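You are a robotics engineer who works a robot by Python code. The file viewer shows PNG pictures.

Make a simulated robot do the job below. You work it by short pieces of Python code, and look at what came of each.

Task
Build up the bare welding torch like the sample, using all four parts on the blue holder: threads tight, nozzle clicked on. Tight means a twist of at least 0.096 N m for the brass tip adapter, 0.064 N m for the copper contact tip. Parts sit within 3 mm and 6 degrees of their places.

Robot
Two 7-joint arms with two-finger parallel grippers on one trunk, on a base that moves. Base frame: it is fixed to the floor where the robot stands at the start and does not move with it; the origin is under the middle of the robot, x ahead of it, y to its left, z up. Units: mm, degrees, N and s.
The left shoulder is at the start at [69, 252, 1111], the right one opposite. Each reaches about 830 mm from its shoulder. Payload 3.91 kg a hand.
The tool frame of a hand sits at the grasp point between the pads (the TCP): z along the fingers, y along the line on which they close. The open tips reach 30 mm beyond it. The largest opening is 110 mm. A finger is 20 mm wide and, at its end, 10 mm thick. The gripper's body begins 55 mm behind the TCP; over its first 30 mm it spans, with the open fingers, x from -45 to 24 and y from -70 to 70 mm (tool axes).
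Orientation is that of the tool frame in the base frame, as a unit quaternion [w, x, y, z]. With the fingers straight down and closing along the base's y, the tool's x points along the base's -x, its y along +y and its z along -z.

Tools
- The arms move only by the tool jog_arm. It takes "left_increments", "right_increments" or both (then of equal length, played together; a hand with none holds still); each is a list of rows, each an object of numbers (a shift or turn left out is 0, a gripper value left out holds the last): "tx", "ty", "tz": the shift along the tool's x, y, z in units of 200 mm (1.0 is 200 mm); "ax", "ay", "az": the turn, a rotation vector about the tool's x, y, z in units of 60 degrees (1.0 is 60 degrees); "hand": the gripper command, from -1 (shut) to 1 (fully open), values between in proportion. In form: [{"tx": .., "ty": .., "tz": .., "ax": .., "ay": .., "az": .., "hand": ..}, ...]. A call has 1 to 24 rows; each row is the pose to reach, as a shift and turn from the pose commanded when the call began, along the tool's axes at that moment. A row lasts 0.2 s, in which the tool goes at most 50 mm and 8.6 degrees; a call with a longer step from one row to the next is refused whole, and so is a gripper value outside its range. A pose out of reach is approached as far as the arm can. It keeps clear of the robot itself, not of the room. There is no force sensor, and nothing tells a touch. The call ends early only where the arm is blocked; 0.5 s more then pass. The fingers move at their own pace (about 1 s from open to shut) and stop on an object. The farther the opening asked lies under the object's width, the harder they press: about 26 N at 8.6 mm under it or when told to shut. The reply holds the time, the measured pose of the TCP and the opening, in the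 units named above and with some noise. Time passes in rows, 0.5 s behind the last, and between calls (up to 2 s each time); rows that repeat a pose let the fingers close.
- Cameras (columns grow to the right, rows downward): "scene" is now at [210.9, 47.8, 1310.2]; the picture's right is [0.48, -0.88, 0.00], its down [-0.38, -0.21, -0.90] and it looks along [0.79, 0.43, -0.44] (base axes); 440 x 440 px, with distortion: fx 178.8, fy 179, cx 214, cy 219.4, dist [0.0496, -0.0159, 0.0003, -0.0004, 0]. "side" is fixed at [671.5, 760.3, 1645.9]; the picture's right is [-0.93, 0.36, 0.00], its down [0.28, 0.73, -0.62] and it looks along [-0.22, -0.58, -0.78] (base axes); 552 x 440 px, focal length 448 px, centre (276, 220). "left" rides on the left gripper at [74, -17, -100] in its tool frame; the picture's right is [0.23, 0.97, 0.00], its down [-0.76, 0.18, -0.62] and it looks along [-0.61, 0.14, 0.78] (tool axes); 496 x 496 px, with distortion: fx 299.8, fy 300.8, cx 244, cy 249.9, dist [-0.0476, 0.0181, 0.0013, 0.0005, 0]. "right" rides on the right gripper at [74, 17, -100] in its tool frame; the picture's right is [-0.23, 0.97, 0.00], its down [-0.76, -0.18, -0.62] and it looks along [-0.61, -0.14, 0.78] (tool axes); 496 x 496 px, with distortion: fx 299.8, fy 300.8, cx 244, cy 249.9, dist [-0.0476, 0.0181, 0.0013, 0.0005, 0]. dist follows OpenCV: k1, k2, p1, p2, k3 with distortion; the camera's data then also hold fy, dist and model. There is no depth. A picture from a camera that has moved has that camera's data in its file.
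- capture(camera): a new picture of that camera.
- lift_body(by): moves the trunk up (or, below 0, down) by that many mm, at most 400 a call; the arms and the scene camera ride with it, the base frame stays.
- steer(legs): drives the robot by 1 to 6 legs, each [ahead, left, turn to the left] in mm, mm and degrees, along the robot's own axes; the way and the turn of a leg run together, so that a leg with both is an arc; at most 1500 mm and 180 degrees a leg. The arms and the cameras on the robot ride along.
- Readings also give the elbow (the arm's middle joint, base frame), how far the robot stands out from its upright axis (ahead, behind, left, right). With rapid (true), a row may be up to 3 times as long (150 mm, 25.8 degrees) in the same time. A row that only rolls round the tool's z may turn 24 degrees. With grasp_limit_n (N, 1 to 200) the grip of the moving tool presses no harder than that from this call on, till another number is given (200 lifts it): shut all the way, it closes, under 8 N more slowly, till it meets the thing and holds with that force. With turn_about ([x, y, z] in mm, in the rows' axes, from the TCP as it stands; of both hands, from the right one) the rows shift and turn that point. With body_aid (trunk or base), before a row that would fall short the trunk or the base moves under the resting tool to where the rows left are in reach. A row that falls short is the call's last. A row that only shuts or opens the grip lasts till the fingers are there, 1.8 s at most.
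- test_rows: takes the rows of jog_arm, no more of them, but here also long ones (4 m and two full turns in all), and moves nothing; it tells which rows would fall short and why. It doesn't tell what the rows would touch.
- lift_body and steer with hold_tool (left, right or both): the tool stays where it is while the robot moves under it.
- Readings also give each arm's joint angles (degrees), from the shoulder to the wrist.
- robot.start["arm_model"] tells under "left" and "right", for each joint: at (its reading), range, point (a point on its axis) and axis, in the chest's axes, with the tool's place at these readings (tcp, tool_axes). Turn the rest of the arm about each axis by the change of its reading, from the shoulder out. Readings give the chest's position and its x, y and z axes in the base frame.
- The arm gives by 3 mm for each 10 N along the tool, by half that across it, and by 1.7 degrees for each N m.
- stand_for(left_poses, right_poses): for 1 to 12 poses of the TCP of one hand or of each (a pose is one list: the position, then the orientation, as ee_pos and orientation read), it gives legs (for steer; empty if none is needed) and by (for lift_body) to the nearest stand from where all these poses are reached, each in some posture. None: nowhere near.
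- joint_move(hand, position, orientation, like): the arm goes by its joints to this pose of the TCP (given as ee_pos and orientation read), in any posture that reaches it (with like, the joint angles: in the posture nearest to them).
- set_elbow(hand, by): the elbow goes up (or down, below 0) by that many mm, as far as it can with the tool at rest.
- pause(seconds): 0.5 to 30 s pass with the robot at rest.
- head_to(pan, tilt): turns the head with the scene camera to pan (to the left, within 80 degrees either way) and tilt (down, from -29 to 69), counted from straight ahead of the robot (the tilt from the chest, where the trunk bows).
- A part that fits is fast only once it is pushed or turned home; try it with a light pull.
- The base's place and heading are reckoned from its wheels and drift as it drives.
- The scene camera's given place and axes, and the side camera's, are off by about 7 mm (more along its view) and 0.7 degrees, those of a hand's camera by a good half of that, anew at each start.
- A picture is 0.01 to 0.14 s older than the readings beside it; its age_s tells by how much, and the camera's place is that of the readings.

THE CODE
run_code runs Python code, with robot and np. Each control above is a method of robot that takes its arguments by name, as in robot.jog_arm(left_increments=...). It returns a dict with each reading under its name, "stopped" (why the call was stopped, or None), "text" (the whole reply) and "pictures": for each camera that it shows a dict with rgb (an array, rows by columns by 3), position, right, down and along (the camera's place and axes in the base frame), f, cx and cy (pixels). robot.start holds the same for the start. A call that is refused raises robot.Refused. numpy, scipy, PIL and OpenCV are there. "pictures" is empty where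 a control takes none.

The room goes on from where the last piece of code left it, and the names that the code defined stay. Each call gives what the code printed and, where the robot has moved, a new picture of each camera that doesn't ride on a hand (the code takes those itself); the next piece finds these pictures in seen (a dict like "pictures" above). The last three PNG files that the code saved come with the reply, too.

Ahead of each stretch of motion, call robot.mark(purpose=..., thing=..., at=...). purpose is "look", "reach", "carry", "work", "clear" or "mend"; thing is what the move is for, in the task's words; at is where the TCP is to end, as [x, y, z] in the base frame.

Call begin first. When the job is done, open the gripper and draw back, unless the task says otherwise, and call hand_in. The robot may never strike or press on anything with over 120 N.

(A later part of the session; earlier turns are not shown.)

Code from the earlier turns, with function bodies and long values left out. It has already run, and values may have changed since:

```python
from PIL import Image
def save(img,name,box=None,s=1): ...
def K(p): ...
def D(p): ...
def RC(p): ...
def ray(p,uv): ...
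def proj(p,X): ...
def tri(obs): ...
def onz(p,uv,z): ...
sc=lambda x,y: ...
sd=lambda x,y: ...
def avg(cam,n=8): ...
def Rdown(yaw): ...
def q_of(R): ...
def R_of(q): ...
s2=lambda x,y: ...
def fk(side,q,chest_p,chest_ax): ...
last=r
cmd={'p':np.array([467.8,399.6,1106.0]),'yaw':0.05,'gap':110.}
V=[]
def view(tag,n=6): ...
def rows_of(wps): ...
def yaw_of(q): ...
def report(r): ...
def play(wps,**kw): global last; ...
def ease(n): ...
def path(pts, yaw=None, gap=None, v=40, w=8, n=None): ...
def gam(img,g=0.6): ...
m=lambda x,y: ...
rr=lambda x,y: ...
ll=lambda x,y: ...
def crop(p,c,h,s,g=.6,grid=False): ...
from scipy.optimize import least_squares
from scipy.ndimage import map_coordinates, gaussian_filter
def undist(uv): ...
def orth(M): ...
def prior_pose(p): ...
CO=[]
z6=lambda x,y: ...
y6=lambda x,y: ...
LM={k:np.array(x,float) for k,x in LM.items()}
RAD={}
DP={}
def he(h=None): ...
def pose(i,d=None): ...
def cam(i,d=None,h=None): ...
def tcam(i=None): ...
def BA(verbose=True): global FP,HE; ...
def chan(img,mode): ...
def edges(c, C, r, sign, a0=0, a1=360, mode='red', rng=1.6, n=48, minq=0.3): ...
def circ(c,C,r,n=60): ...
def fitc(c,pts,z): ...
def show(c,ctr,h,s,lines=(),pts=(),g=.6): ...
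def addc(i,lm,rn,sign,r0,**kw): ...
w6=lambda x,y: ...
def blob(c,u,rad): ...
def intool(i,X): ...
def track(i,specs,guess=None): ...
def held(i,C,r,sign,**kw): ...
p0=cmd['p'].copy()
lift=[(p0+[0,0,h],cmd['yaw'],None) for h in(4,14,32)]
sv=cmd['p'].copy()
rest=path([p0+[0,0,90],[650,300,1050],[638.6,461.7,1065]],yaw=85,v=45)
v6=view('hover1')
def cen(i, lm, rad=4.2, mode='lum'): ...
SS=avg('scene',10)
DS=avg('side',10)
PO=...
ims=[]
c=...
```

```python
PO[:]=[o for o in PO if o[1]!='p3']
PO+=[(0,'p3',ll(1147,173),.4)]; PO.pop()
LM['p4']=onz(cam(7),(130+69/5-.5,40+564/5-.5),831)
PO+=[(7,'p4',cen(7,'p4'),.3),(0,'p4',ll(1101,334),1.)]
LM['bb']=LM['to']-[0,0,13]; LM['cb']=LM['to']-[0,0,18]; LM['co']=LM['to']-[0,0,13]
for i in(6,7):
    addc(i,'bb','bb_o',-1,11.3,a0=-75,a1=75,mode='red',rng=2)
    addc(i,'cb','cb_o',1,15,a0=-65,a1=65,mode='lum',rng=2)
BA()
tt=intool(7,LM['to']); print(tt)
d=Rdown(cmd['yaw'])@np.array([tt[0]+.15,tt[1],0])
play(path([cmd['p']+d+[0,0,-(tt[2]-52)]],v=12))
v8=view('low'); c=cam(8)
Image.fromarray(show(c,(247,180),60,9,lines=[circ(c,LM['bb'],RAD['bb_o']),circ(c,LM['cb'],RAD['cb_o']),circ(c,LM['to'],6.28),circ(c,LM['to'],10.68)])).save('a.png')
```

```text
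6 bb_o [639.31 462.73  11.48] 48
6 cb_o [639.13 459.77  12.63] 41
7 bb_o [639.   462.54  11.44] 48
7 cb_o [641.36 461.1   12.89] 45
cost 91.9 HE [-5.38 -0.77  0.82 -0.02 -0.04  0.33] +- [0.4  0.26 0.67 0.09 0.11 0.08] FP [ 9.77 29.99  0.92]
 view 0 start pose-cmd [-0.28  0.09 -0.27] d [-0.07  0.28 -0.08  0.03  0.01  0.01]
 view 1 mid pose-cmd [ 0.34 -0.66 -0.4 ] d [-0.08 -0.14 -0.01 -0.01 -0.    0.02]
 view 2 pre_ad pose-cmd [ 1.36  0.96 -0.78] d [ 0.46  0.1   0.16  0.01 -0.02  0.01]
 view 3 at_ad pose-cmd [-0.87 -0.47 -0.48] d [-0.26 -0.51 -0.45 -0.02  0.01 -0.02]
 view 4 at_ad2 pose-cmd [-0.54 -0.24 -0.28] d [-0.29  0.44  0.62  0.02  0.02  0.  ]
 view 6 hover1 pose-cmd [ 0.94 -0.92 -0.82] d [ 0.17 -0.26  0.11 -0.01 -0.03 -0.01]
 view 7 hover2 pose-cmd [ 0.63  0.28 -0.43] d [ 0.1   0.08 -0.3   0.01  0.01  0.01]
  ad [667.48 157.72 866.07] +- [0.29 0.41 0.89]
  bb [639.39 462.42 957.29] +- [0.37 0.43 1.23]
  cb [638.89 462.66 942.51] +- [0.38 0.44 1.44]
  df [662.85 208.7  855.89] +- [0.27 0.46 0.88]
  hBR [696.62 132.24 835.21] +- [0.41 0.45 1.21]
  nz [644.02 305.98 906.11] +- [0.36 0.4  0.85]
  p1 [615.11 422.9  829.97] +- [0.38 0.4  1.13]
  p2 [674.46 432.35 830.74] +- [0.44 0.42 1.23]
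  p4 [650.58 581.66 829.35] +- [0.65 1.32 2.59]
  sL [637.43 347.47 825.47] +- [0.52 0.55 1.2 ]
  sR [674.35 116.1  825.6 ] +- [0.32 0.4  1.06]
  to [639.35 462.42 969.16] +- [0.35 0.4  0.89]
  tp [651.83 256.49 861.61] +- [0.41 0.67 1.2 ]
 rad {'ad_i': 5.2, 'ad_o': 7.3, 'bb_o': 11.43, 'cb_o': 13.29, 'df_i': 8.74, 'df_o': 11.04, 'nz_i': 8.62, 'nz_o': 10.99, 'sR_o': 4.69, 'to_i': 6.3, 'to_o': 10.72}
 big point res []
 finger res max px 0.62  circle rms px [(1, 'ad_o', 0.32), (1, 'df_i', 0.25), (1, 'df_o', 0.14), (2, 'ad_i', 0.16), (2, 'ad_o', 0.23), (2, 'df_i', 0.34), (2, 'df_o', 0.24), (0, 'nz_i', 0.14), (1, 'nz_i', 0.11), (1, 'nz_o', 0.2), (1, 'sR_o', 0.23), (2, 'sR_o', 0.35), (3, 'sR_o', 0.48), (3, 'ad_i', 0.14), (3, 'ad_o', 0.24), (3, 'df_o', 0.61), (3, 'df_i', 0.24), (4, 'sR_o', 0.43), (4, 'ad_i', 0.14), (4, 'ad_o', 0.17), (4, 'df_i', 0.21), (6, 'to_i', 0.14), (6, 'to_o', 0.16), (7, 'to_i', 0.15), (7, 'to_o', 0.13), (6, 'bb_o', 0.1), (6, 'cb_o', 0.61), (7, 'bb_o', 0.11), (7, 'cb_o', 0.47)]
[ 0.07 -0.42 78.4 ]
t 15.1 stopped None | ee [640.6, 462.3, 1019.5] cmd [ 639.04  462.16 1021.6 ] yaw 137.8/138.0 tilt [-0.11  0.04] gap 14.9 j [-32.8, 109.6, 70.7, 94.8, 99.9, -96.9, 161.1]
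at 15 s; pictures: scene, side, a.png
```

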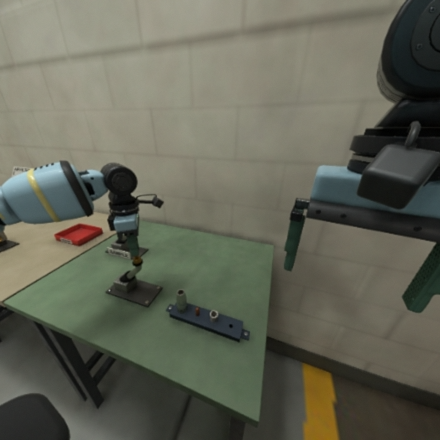

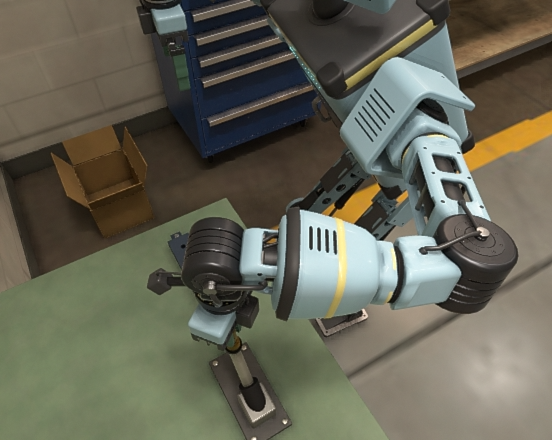

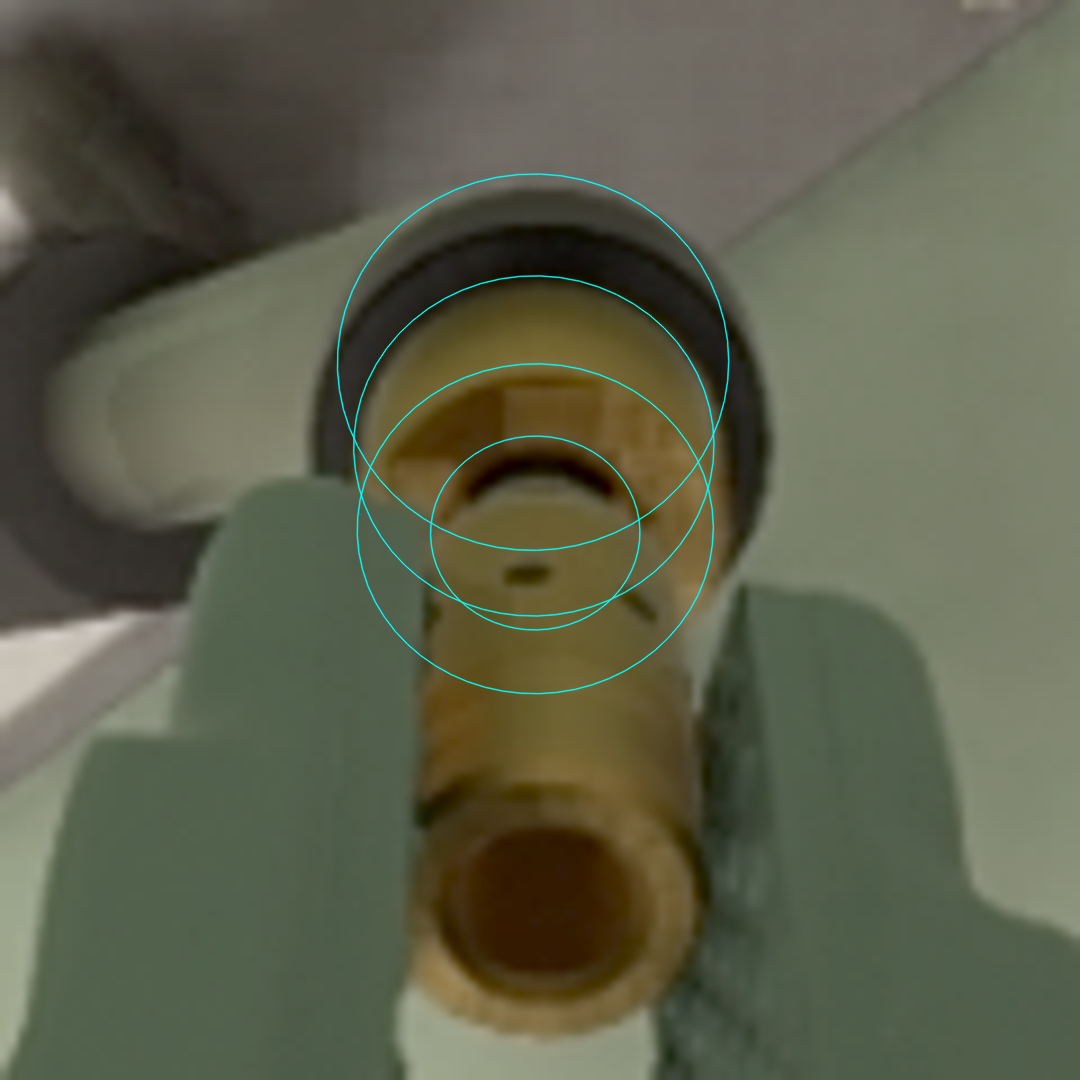

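```python
CO[:]=[o for o in CO if o[1]!='cb']
LM['co']=LM['bb'].copy(); RAD['co_o']=14.7
def scr(i):
    c=cam(i)
    for k in('p1','p2','p4','p3'):
        if k in LM and LM[k][2]>800:
            u=proj(c,LM[k])[0]
            if 15<u[0]<480 and 15<u[1]<175 or (15<u[1]<250 and (15<u[0]<150 or 350<u[0]<480)):
                uu=cen(i,k)
                if np.linalg.norm(uu-u)<4: PO[:]=[o for o in PO if not(o[0]==i and o[1]==k)]; PO.append((i,k,uu,.3))
scr(8); print([o for o in PO if o[0]==8])
addc(8,'bb','bb_o',-1,11.3,a0=-60,a1=60,mode='red',rng=2.5)
BA(False)
for i in(6,7,8): addc(i,'co','co_o',1,14.7,a0=-100,a1=100,mode='lum',rng=1.5)
addc(8,'bb','bb_o',-1,11.3,a0=-60,a1=60,mode='red')
BA(); print(intool(8,LM['to']),intool(8,LM['bb']),intool(8,LM['co']))
Image.fromarray(np.hstack([show(cam(i),(247,165),40,7,lines=[circ(cam(i),LM['to'],6.28)],pts=[o[3] for o in CO if o[0]==i]) for i in(6,7,8)])).save('a.png')
```

```text
[(8, 'p1', array([295.64, 114.85]), 0.3), (8, 'p2', array([257.08,  54.91]), 0.3), (8, 'p4', array([136.67, 163.01]), 0.3)]
8 bb_o [638.63 462.27  11.44] 48
6 co_o [639.29 462.02  14.83] 45
7 co_o [639.51 462.19  14.77] 48
8 co_o [639.53 462.09  14.71] 47
8 bb_o [639.31 462.19  11.38] 48
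cost 76.9 HE [-5.32 -0.77  0.77 -0.02 -0.03  0.34] +- [0.4  0.25 0.67 0.08 0.11 0.08] FP [ 9.78 29.99  0.94]
 view 0 start pose-cmd [-0.28  0.08 -0.26] d [-0.07  0.27 -0.08  0.03  0.01  0.  ]
 view 1 mid pose-cmd [ 0.31 -0.65 -0.37] d [-0.11 -0.13  0.02 -0.01 -0.    0.03]
 view 2 pre_ad pose-cmd [ 1.36  0.97 -0.77] d [ 0.45  0.1   0.16  0.01 -0.02  0.01]
 view 3 at_ad pose-cmd [-0.87 -0.46 -0.48] d [-0.27 -0.5  -0.45 -0.02  0.01 -0.02]
 view 4 at_ad2 pose-cmd [-0.54 -0.23 -0.29] d [-0.29  0.45  0.61  0.02  0.02  0.  ]
 view 6 hover1 pose-cmd [ 0.74 -0.82 -0.99] d [-0.03 -0.16 -0.06 -0.01 -0.03 -0.  ]
 view 7 hover2 pose-cmd [ 0.45  0.1  -0.27] d [-0.09 -0.11 -0.13  0.03  0.    0.02]
 view 8 low pose-cmd [ 0.6   0.17 -1.58] d [ 0.47  0.07 -0.02 -0.01  0.01 -0.01]
  ad [667.47 157.71 866.1 ] +- [0.28 0.41 0.88]
  bb [639.29 462.25 957.74] +- [0.34 0.36 1.07]
  co [639.22 462.28 956.44] +- [0.34 0.35 0.97]
  df [662.84 208.7  855.93] +- [0.27 0.46 0.88]
  hBR [696.62 132.23 835.24] +- [0.41 0.45 1.2 ]
  nz [643.98 305.96 906.22] +- [0.35 0.39 0.84]
  p1 [615.06 422.9  830.05] +- [0.34 0.35 1.11]
  p2 [674.3  432.3  831.01] +- [0.39 0.36 1.2 ]
  p4 [650.42 581.49 829.93] +- [0.59 1.27 2.46]
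  sL [637.39 347.45 825.6 ] +- [0.5  0.53 1.19]
  sR [674.35 116.08 825.64] +- [0.32 0.4  1.04]
  to [639.21 462.28 969.5 ] +- [0.32 0.34 0.85]
  tp [651.82 256.51 861.65] +- [0.41 0.66 1.2 ]
 rad {'ad_i': 5.2, 'ad_o': 7.3, 'bb_o': 11.41, 'co_o': 14.83, 'df_i': 8.74, 'df_o': 11.05, 'nz_i': 8.62, 'nz_o': 10.99, 'sR_o': 4.69, 'to_i': 6.29, 'to_o': 10.68}
 big point res []
 finger res max px 0.63  circle rms px [(1, 'ad_o', 0.32), (1, 'df_i', 0.25), (1, 'df_o', 0.14), (2, 'ad_i', 0.16), (2, 'ad_o', 0.23), (2, 'df_i', 0.34), (2, 'df_o', 0.24), (0, 'nz_i', 0.14), (1, 'nz_i', 0.11), (1, 'nz_o', 0.2), (1, 'sR_o', 0.23), (2, 'sR_o', 0.35), (3, 'sR_o', 0.48), (3, 'ad_i', 0.14), (3, 'ad_o', 0.24), (3, 'df_o', 0.61), (3, 'df_i', 0.24), (4, 'sR_o', 0.43), (4, 'ad_i', 0.14), (4, 'ad_o', 0.17), (4, 'df_i', 0.21), (6, 'to_i', 0.12), (6, 'to_o', 0.15), (7, 'to_i', 0.13), (7, 'to_o', 0.12), (6, 'bb_o', 0.08), (7, 'bb_o', 0.09), (6, 'co_o', 0.15), (7, 'co_o', 0.12), (8, 'co_o', 0.19), (8, 'bb_o', 0.08)]
[-0.14  0.21 50.52] [-0.03  0.15 62.28] [-0.1   0.17 63.58]
at 15 s; pictures: a.png
```

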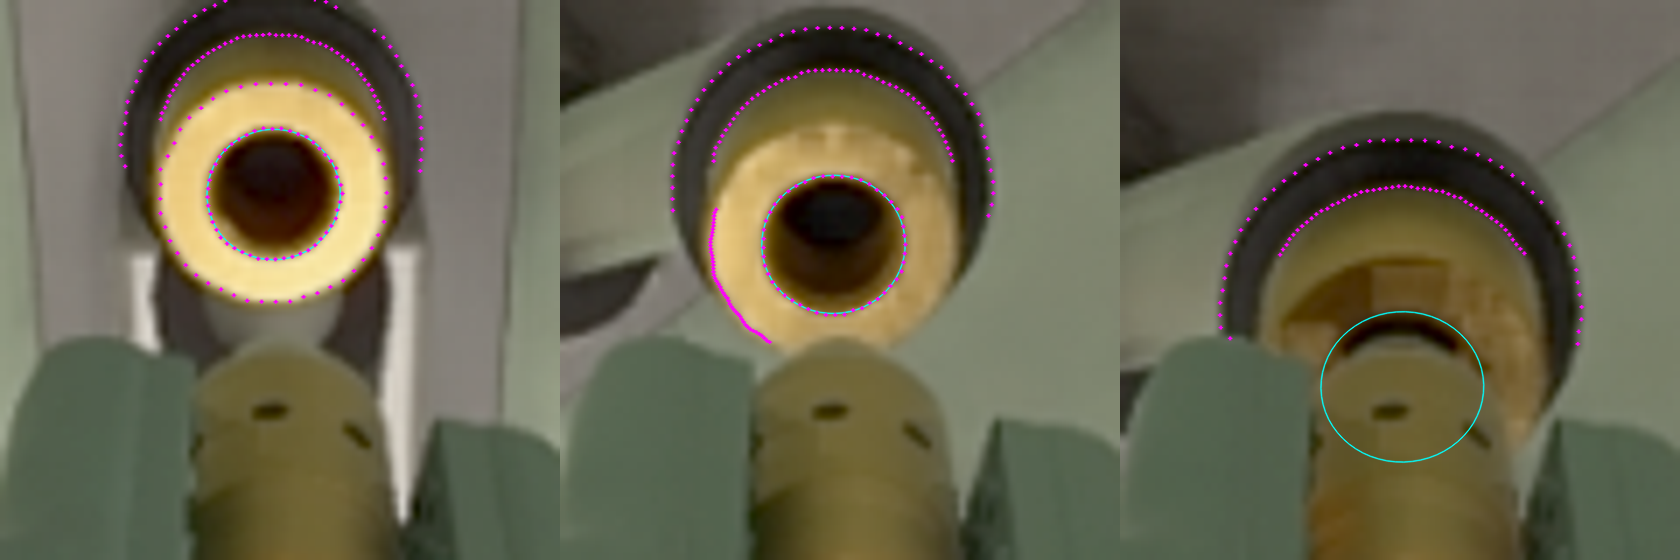

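```python
def locate(i,brass=True,a=100,vb=False):
    # pose of view i from the collar and screws, landmarks held fixed
    global PO,CO
    PO[:]=[o for o in PO if o[0]!=i]; CO[:]=[o for o in CO if o[0]!=i]
    def solve():
        po=[o for o in PO if o[0]==i]; co=[o for o in CO if o[0]==i]
        pu=[undist(o[2])[0] for o in po]; cu=[undist(o[3]) for o in co]; tc,Rc=he()
        def res(d):
            t,R=pose(i,d); t=t+R@tc; M=Rc@R.T; out=[d/np.array([.7,.7,.7,.06,.06,.06])]
            for o,u in zip(po,pu):
                X=M@(LM[o[1]]-t); out.append((X[:2]/X[2]-u)*300/o[3])
            for o,u in zip(co,cu):
                dd=np.c_[u,np.ones(len(u))]@M; s=(LM[o[1]][2]-t[2])/dd[:,2]; X=t+dd*s[:,None]
                out.append((np.linalg.norm(X[:,:2]-LM[o[1]][:2],axis=1)-RAD[o[2]])*300/s/(.1*np.sqrt(len(u))))
            return np.concatenate(out)
        s=least_squares(res,DP.get(i,np.zeros(6)),loss='soft_l1',f_scale=1); DP[i]=s.x; return s.cost
    def put(lm,rn,sign,**kw):
        c=cam(i); e=edges(c,LM[lm],RAD[rn],sign,**kw); CO[:]=[o for o in CO if not(o[0]==i and o[2]==rn)]
        if len(e)>8: CO.append((i,lm,rn,e))
    scr(i)
    if brass: put('bb','bb_o',-1,a0=-50,a1=50,rng=3); solve()
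    for it in range(2):
        put('co','co_o',1,a0=-a,a1=a,mode='lum',rng=1.5 if brass or it else 2.5)
        if brass: put('bb','bb_o',-1,a0=-50,a1=50)
        cst=solve()
    tt=intool(i,LM['to']); T=tcam(); 
    # depth if the hand were right on the axis
    u=proj(T,intool(i,LM['co']))[0]; o,dv=ray(T,u); zz=o[2]+dv[2]*(-o[0]/dv[0])-(LM['to'][2]-LM['co'][2])
    print('view',i,V[i]['tag'],'torch in tool',tt,'on-axis depth %.2f'%zz,'pose-cmd',pose(i)[0]-V[i]['cp'],'cost %.1f'%cst)
    return tt
def tview(tag,contact=True,**kw):
    p=view(tag); p['contact']=contact; i=len(V)-1; locate(i,**kw); return i
def tshow(idx,name='a.png',ctr=(247,195),h=55,s=6,pts=True,g=.6):
    Image.fromarray(np.hstack([show(cam(i),ctr,h,s,pts=[o[3] for o in CO if o[0]==i] if pts else [],g=g) for i in idx])).save(name)
locate(8)
d=Rdown(cmd['yaw'])@np.array([0,.15,0])
play(path([cmd['p']+d+[0,0,-6]],v=2.5))
i=tview('in1'); print(held(i,[0,0,9.87],5.2,1)[0]); tshow([8,i],s=7)
```

```text
view 8 low torch in tool [-0.16  0.21 50.56] on-axis depth 50.28 pose-cmd [ 0.62  0.16 -1.53] cost 2.3
t 16.0 stopped None | ee [640.5, 461.9, 1016.8] cmd [ 638.94  462.05 1015.6 ] yaw 137.8/138.0 tilt [-0.07  0.15] gap 14.9 j [-33.1, 109.5, 70.4, 94.9, 99.7, -96.3, 161.1]
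view 9 in1 torch in tool [-0.55  0.53 46.51] on-axis depth 45.33 pose-cmd [1.15 0.22 0.42] cost 2.2
[-0.25  0.12  5.19]
at 16 s; pictures: scene, side, a.png
```

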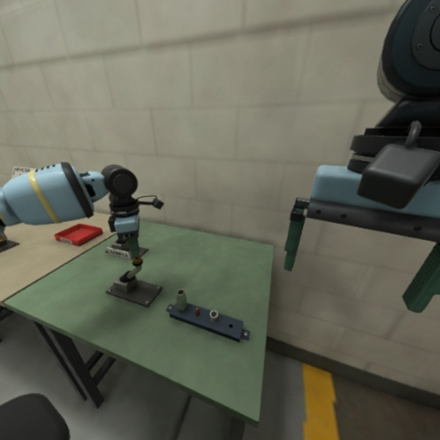

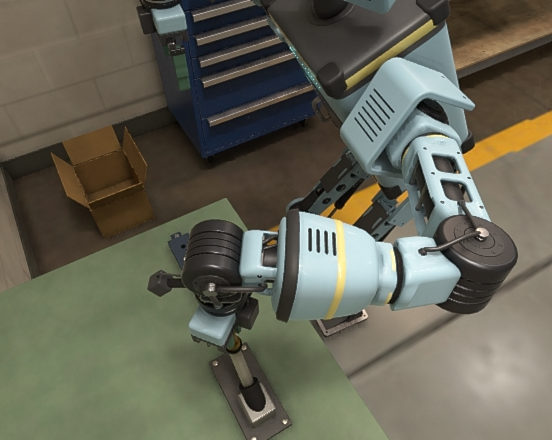

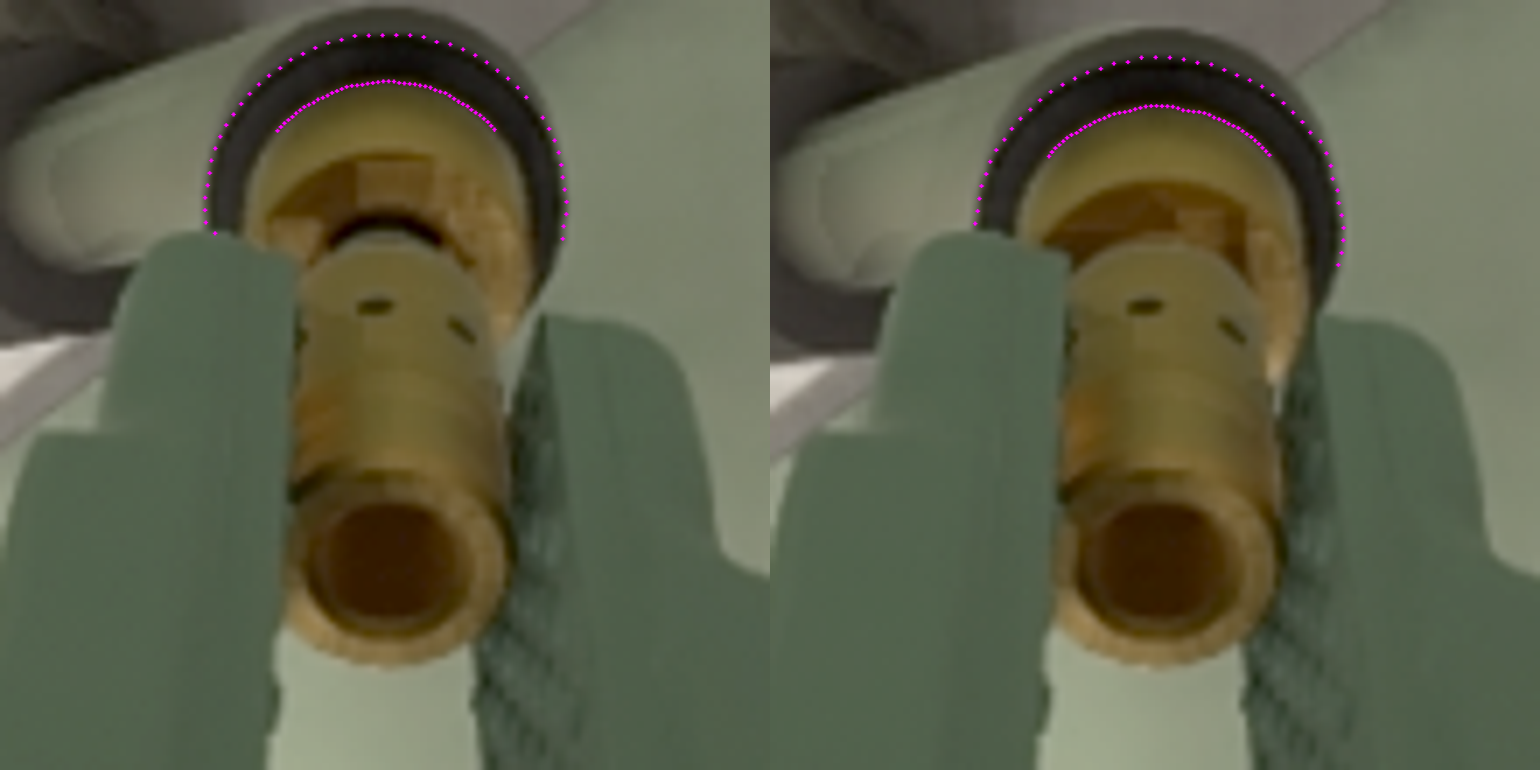

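```python
d=Rdown(cmd['yaw'])@np.array([-.15,.3,0])
play(path([cmd['p']+d+[0,0,-2.5]],v=2.5))
i=tview('in2'); print(held(i,[0,0,9.87],5.2,1)[0]); tshow([9,i],s=7)
```

```text
t 16.5 stopped None | ee [639.0, 462.2, 1013.0] cmd [ 638.63  461.93 1013.1 ] yaw 137.8/138.0 tilt [-0.07  0.15] gap 14.9 j [-33.2, 109.3, 70.2, 95.2, 99.6, -96.0, 161.2]
view 10 in2 torch in tool [ 0.1  -0.07 43.66] on-axis depth 43.94 pose-cmd [0.53 0.34 0.06] cost 3.2
[-0.25  0.1   5.19]
at 16 s; pictures: scene, side, a.png
```

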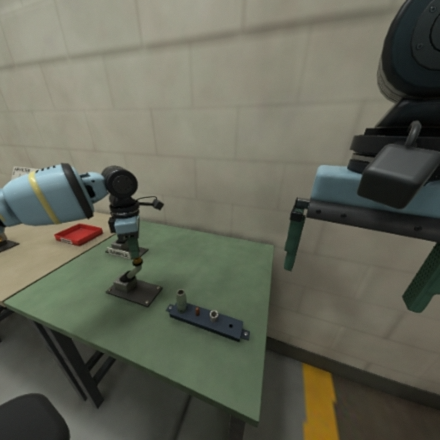

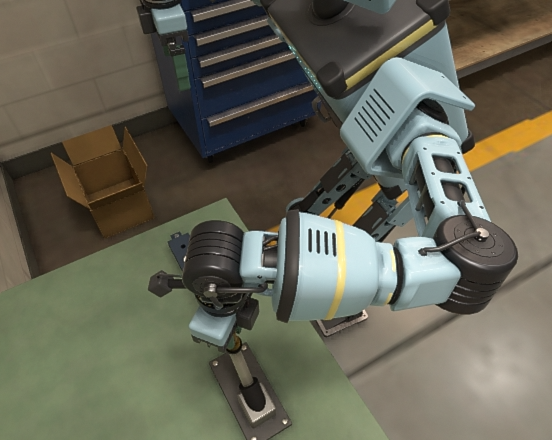

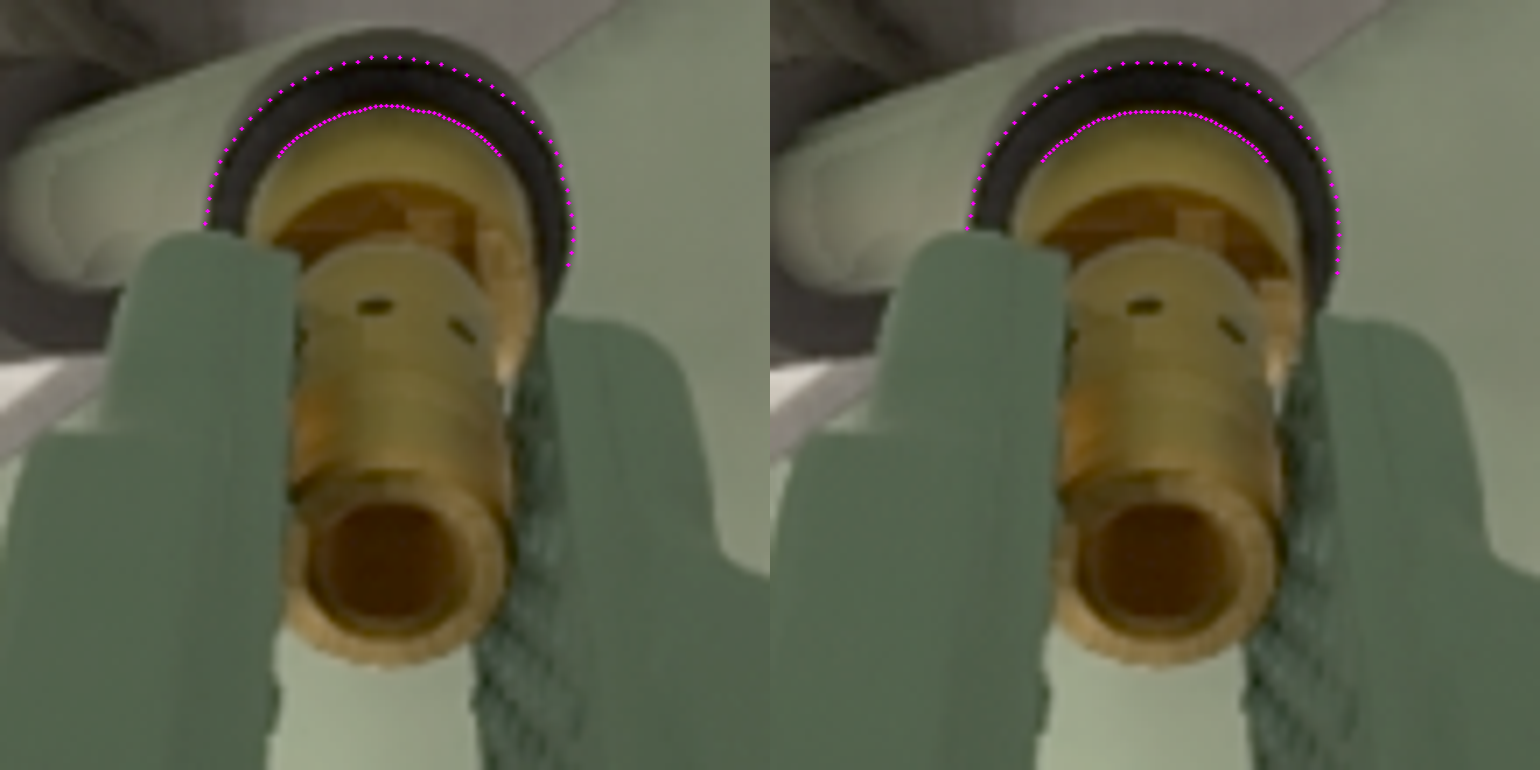

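```python
def turn(deg,dz=0.,w=20,pre=None,gap=None,dxy=(0,0)):
    # clockwise seen from above for deg>0
    wps=[]; sv=cmd['p'].copy()
    if pre is not None:
        wps.append((cmd['p']+[0,0,pre],cmd['yaw'],None)); cmd['p']=cmd['p']+[0,0,pre]
    wps+=path([cmd['p']+[dxy[0],dxy[1],dz]],yaw=cmd['yaw']-deg,w=w,gap=gap); cmd['p']=sv
    return wps
robot.mark(purpose='work',thing='brass tip adapter',at=[638.6,461.9,1010])
w_=turn(160,dz=-.6,pre=-1.8)
try: play(w_)
except robot.Refused as e: print('refused',e)
i=tview('turn1'); print(held(i,[0,0,9.87],5.2,1)[0]); tshow([10,i],s=7)
```

```text
t 19.2 stopped None | ee [639.0, 462.1, 1012.6] cmd [ 638.63  461.93 1010.7 ] yaw -22.0/-22.0 tilt [ 0.22 -0.04] gap 14.9 j [-35.9, 108.9, 73.7, 95.4, 98.6, -96.6, 1.7]
view 11 turn1 torch in tool [ 0.11 -0.02 43.46] on-axis depth 43.82 pose-cmd [0.51 0.31 2.27] cost 5.7
[-0.21  0.03  5.22]
at 19 s; pictures: scene, side, a.png
```

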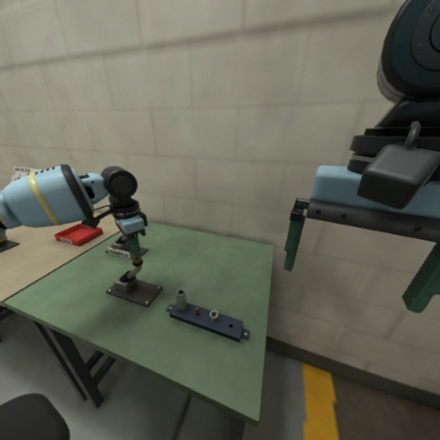

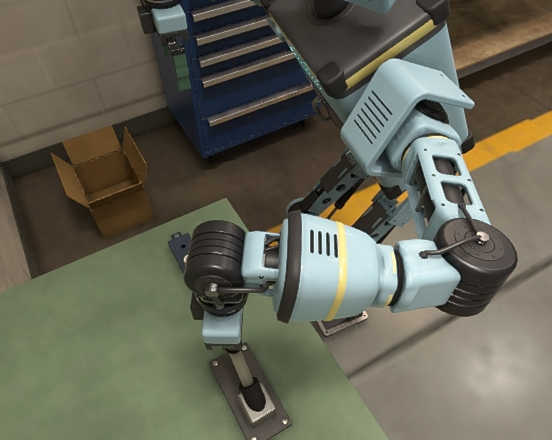

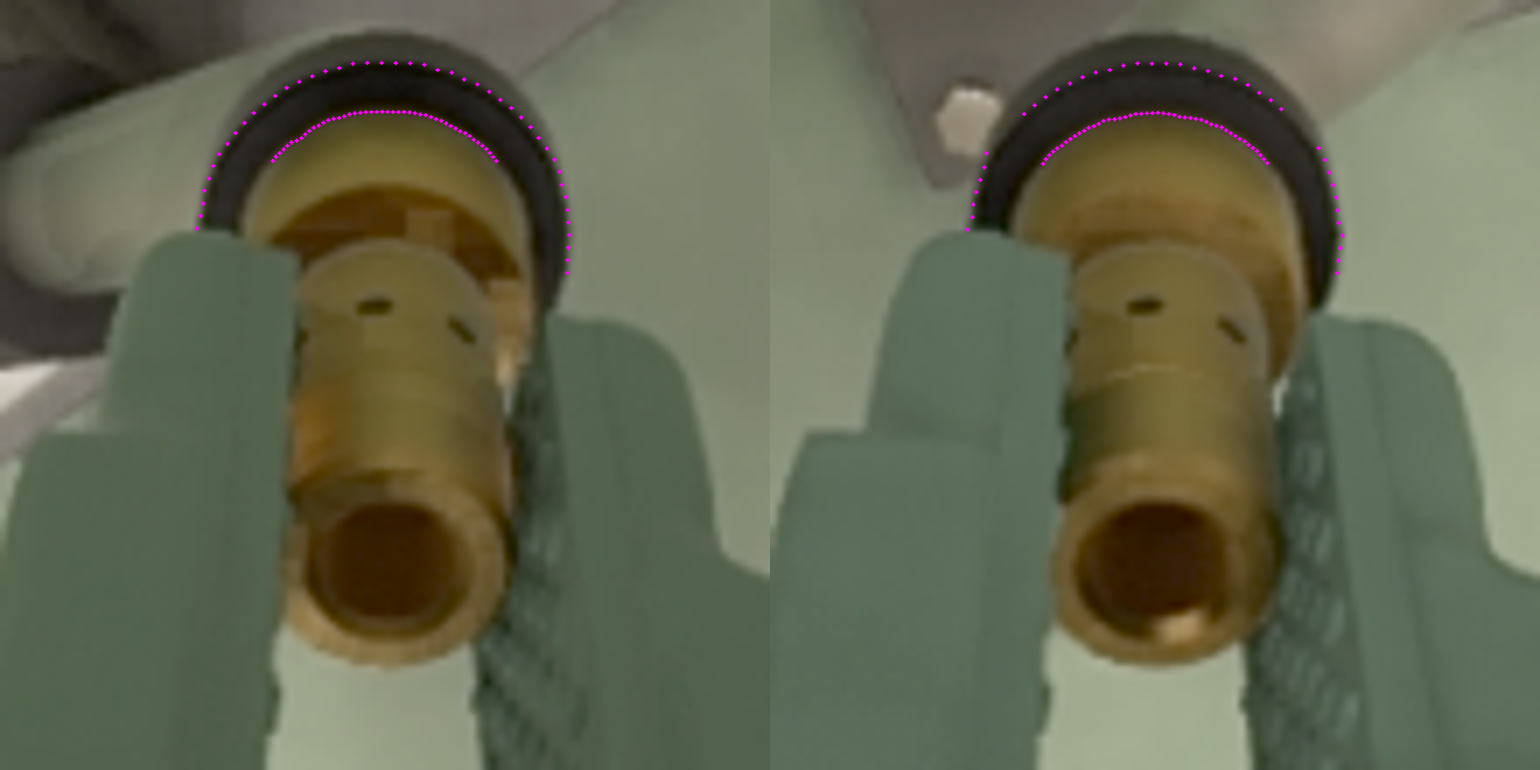

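```python
play(turn(165,dz=-.2))
i=tview('turn2'); print(held(i,[0,0,9.87],5.2,1)[0]); tshow([11,i],s=7)
```

```text
t 21.7 stopped None | ee [639.4, 462.1, 1011.1] cmd [ 638.63  461.93 1010.5 ] yaw 172.9/-187.0 tilt [-0.12 -0.11] gap 14.9 j [-36.6, 109.0, 75.0, 95.0, 98.7, -97.6, -163.5]
view 12 turn2 torch in tool [ 0.08 -0.03 42.86] on-axis depth 43.16 pose-cmd [0.65 0.37 1.87] cost 6.2
[-0.17  0.03  5.22]
at 22 s; pictures: scene, side, a.png
```

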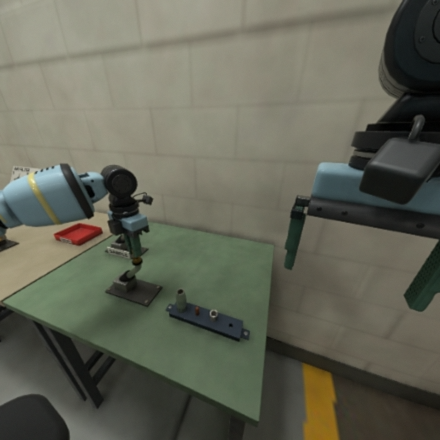

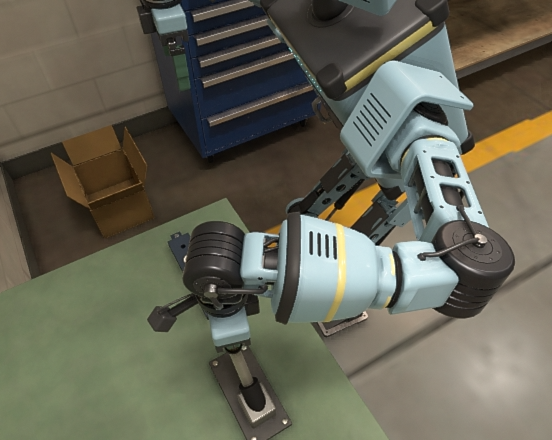

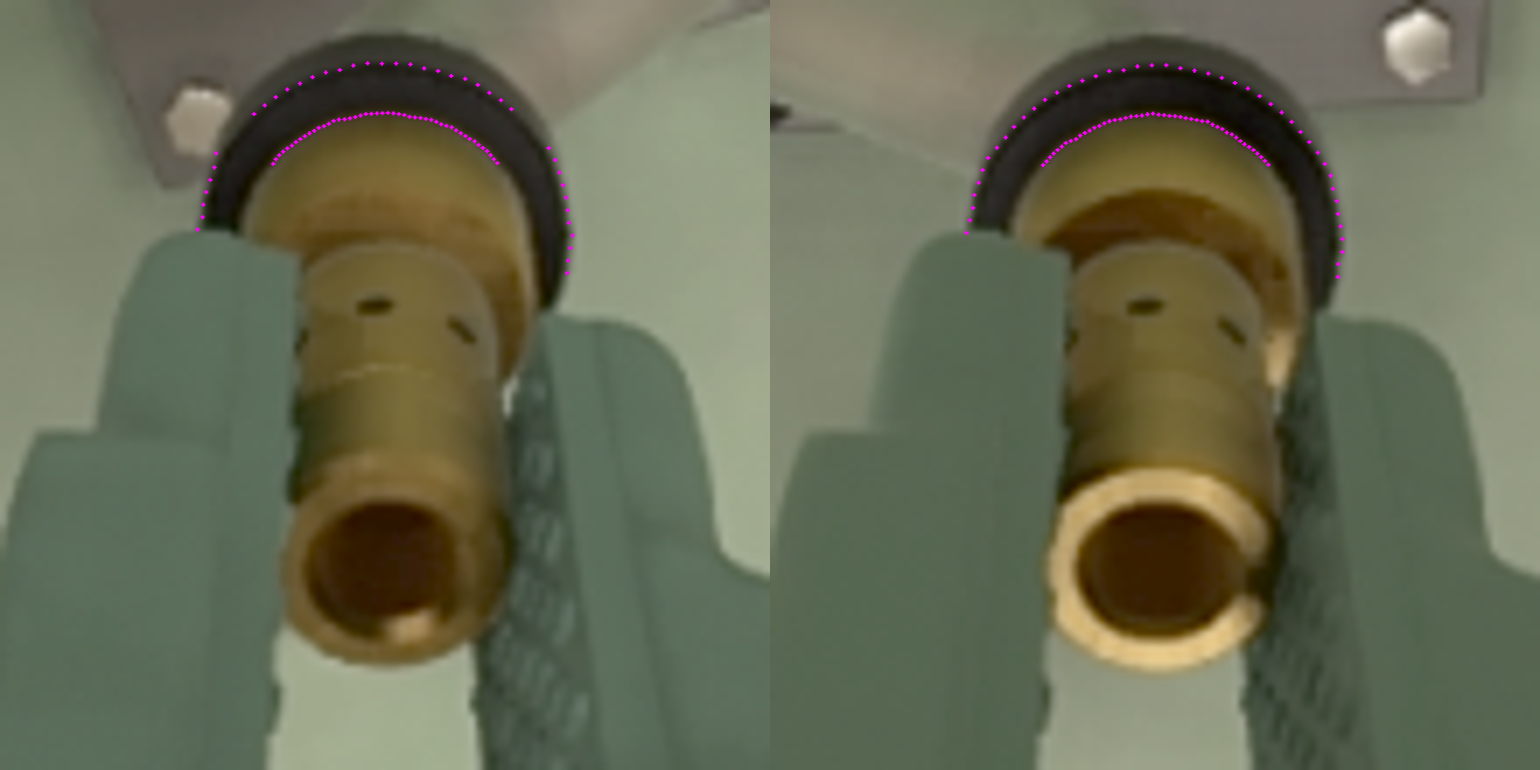

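```python
play([(cmd['p'],cmd['yaw'],25)]+turn(-325,dz=.5,w=23.5))
i=tview('back1',contact=False); tshow([12,i],s=7)
def topz(i,r,sign,z0,**kw):
    # height of a ring that lies on the torch axis
    c=cam(i); C=np.r_[LM['to'][:2],z0]
    for it in range(3):
        e=edges(c,C,r,sign,**kw); x=fitc(c,e,C[2]); o=c['position']; dv=np.r_[x[:2],C[2]]-o
        s=((LM['to'][:2]-o[:2])@dv[:2])/(dv[:2]@dv[:2]); X=o+s*dv; C[2]=X[2]
    return X,x[2]*s
for k in(10,11,12,i): print(k,topz(k,5.2,1,1002.5,rng=2.5))
```

```text
t 25.8 stopped None | ee [639.2, 461.7, 1010.0] cmd [ 638.63  461.93 1011.  ] yaw 138.3/138.0 tilt [ 0.11 -0.04] gap 25.2 j [-31.9, 109.4, 68.0, 95.5, 99.9, -94.8, 161.7]
view 13 back1 torch in tool [-0.61  0.06 40.49] on-axis depth 39.10 pose-cmd [ 1.02  0.04 -1.  ] cost 2.8
10 (array([ 639.19,  462.23, 1003.79]), np.float64(5.1614910431567775))
11 (array([ 639.19,  462.15, 1003.36]), np.float64(5.16780408772528))
12 (array([ 639.21,  462.3 , 1002.72]), np.float64(5.221557558729296))
13 (array([ 639.24,  462.34, 1002.83]), np.float64(5.216591158981078))
at 26 s; pictures: scene, side, a.png
```

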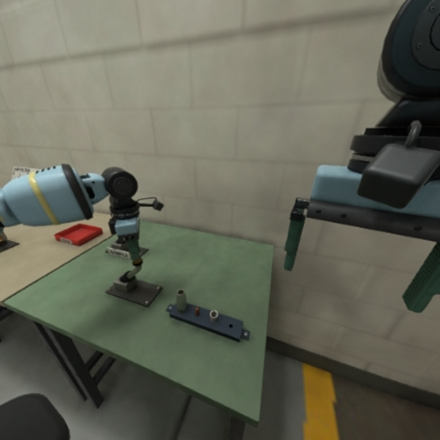

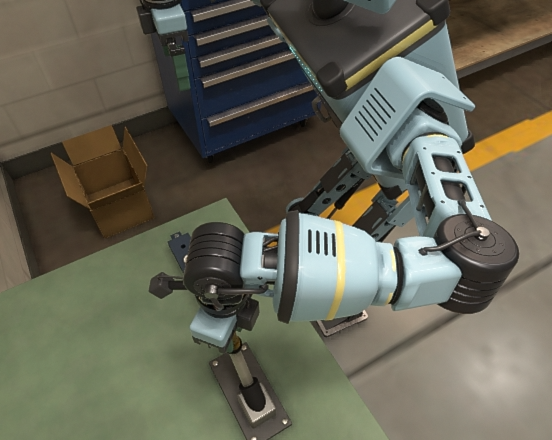

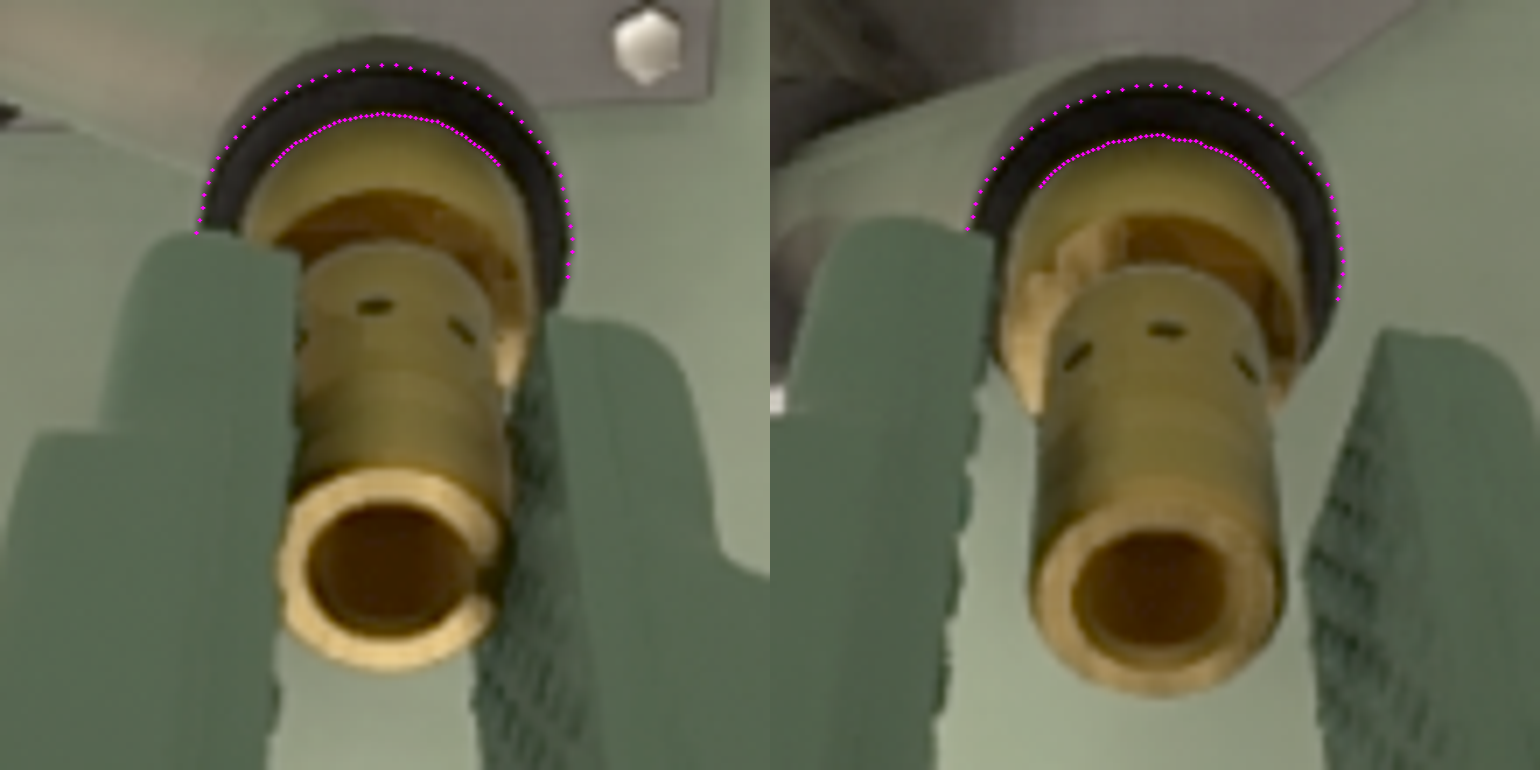

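```python
def holes(i,ztop,R_=7.9,dz=(21,29),plot=False):
    # unwrap the adapter's wall, angle counted in the base frame
    c=cam(i); C=LM['to'][:2]; d=c['position'][:2]-C; ph=np.degrees(np.arctan2(d[1],d[0]))
    A=np.arange(-65,66,1.); Z=ztop-np.arange(dz[0],dz[1],.1)
    aa,zz=np.meshgrid(np.radians(A+ph),Z); X=np.c_[C[0]+R_*np.cos(aa).ravel(),C[1]+R_*np.sin(aa).ravel(),zz.ravel()]
    u=proj(c,X); I=map_coordinates(chan(c['rgb'],'red'),[u[:,1],u[:,0]],order=3).reshape(aa.shape)
    w=np.clip(1-I/np.median(I,axis=0,keepdims=True)-.12,0,None); w[:,np.abs(A)>45]=0
    s=(w*np.exp(1j*6*aa)).sum(); ang=np.degrees(np.angle(s))/6
    return round(ang%60,1), round(float((w*zz).sum()/w.sum()),2), round((ang-V[i]['cyaw'])%60,1)
for k,z in((10,1003.8),(11,1003.4),(12,1002.8),(13,1002.8)): print(k,holes(k,z))
d=Rdown(cmd['yaw'])@np.array([-.3,0,0])
play([(cmd['p']+d,cmd['yaw'],0)])
i0=tview('grip2')
play(turn(325,dz=-1.4,w=23.5))
i=tview('turn3'); tshow([i0,i],s=7)
for k in(i0,i):
    X,r_=topz(k,5.2,1,1002.,rng=2.5); print(k,X,r_,holes(k,X[2]))
```

```text
10 (np.float64(45.9), 982.31, np.float64(27.9))
11 (np.float64(3.9), 981.95, np.float64(25.9))
12 (np.float64(19.2), 981.46, np.float64(26.2))
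13 (np.float64(17.3), 981.4, np.float64(59.3))
t 26.3 stopped None | ee [639.2, 461.6, 1010.0] cmd [ 638.41  462.13 1011.  ] yaw 137.7/138.0 tilt [-0.04 -0.11] gap 15.2 j [-31.8, 109.3, 68.0, 95.5, 99.9, -94.8, 161.3]
view 14 grip2 torch in tool [-0.56  0.09 40.52] on-axis depth 39.24 pose-cmd [ 1.2  -0.11 -0.97] cost 2.7
t 29.9 stopped None | ee [639.5, 461.7, 1008.6] cmd [ 638.41  462.13 1009.6 ] yaw 173.1/-187.0 tilt [0.12 0.11] gap 15.2 j [-37.1, 108.7, 75.4, 95.5, 98.1, -97.2, -163.1]
view 15 turn3 torch in tool [-0.55  0.03 39.58] on-axis depth 38.30 pose-cmd [ 1.21  0.06 -0.51] cost 5.2
14 [ 639.23  462.31 1003.  ] 5.161962256948971 (np.float64(18.8), 981.56, np.float64(0.8))
15 [ 639.21  462.29 1001.95] 5.2183714338869835 (np.float64(53.8), 980.64, np.float64(0.8))
at 30 s; pictures: scene, side, a.png
```

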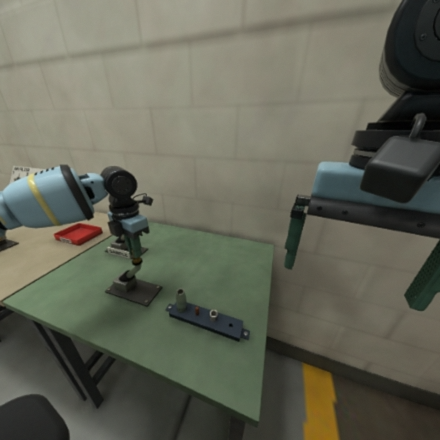

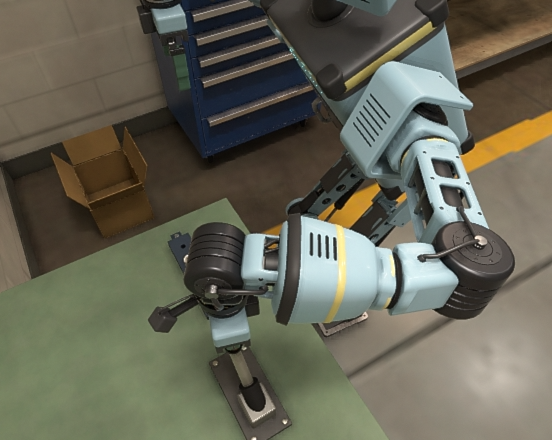

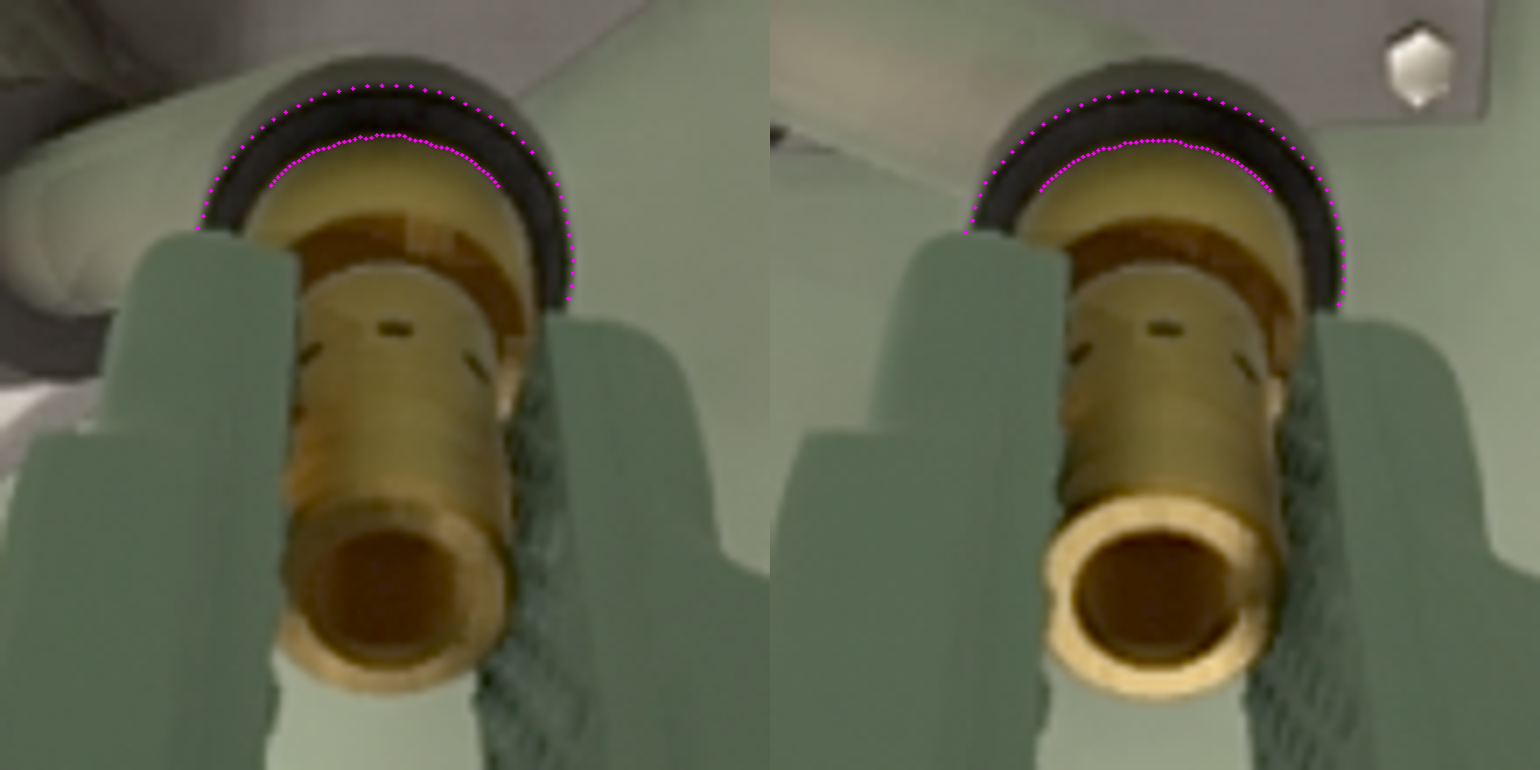

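```python
def holes(i,ztop,R_=7.9,dz=(18,26),N=8):
    c=cam(i); C=LM['to'][:2]; d=c['position'][:2]-C; ph=np.degrees(np.arctan2(d[1],d[0]))
    A=np.arange(-45,46,1.); Z=ztop-np.arange(dz[0],dz[1],.1)
    aa,zz=np.meshgrid(np.radians(A+ph),Z); X=np.c_[C[0]+R_*np.cos(aa).ravel(),C[1]+R_*np.sin(aa).ravel(),zz.ravel()]
    u=proj(c,X); I=map_coordinates(chan(c['rgb'],'red'),[u[:,1],u[:,0]],order=3).reshape(aa.shape)
    w=np.clip(1-I/np.median(I,axis=0,keepdims=True)-.2,0,None)
    s=(w*np.exp(1j*N*aa)).sum(); ang=np.degrees(np.angle(s))/N
    return 'hole angle world %.1f, z %.2f, in hand %.1f'%(ang%(360/N),(w*zz).sum()/w.sum(),(ang-V[i]['cyaw'])%(360/N))
for k,z in((10,1003.8),(11,1003.4),(12,1002.8),(13,1002.8),(14,1002.9),(15,1002)): print(k,holes(k,z))
def rewind(deg,gap,dz=0):
    w=[(cmd['p'],cmd['yaw'],gap)]+turn(-deg,dz=dz,w=23.5)
    return w+[(w[-1][0],w[-1][1],0)]
play(rewind(325,25))
i0=tview('grip3')
play(turn(325,dz=-1.0,w=23.5))
i=tview('turn4'); tshow([i0,i],s=7)
for k in(i0,i):
    X,r_=topz(k,5.2,1,1001.5,rng=2.5); print(k,X,r_,holes(k,X[2]))
```

```text
10 hole angle world 21.4, z 983.30, in hand 18.4
11 hole angle world 41.9, z 983.00, in hand 18.9
12 hole angle world 11.7, z 982.43, in hand 18.7
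13 hole angle world 11.9, z 982.32, in hand 8.9
14 hole angle world 12.2, z 982.29, in hand 9.2
15 hole angle world 2.0, z 981.50, in hand 9.0
t 34.5 stopped None | ee [639.6, 461.5, 1008.8] cmd [ 638.41  462.13 1009.6 ] yaw 138.2/138.0 tilt [-0.21  0.08] gap 15.3 j [-30.5, 109.6, 66.6, 95.3, 100.4, -94.7, 161.5]
view 16 grip3 torch in tool [-0.67  0.   39.77] on-axis depth 38.36 pose-cmd [ 1.4  -0.27 -0.32] cost 1.9
t 38.1 stopped None | ee [639.6, 461.9, 1007.1] cmd [ 638.41  462.13 1008.6 ] yaw 172.9/-187.0 tilt [ 0. -0.] gap 15.2 j [-38.0, 108.8, 75.4, 95.4, 98.1, -96.7, -163.3]
view 17 turn4 torch in tool [-0.67 -0.03 38.9 ] on-axis depth 37.47 pose-cmd [ 1.5   0.11 -0.19] cost 5.1
16 [ 639.23  462.32 1002.  ] 5.164203016790513 hole angle world 2.1, z 981.44, in hand 44.1
17 [ 639.21  462.28 1000.99] 5.223240686903105 hole angle world 36.5, z 980.61, in hand 43.5
at 38 s; pictures: scene, side, a.png
```

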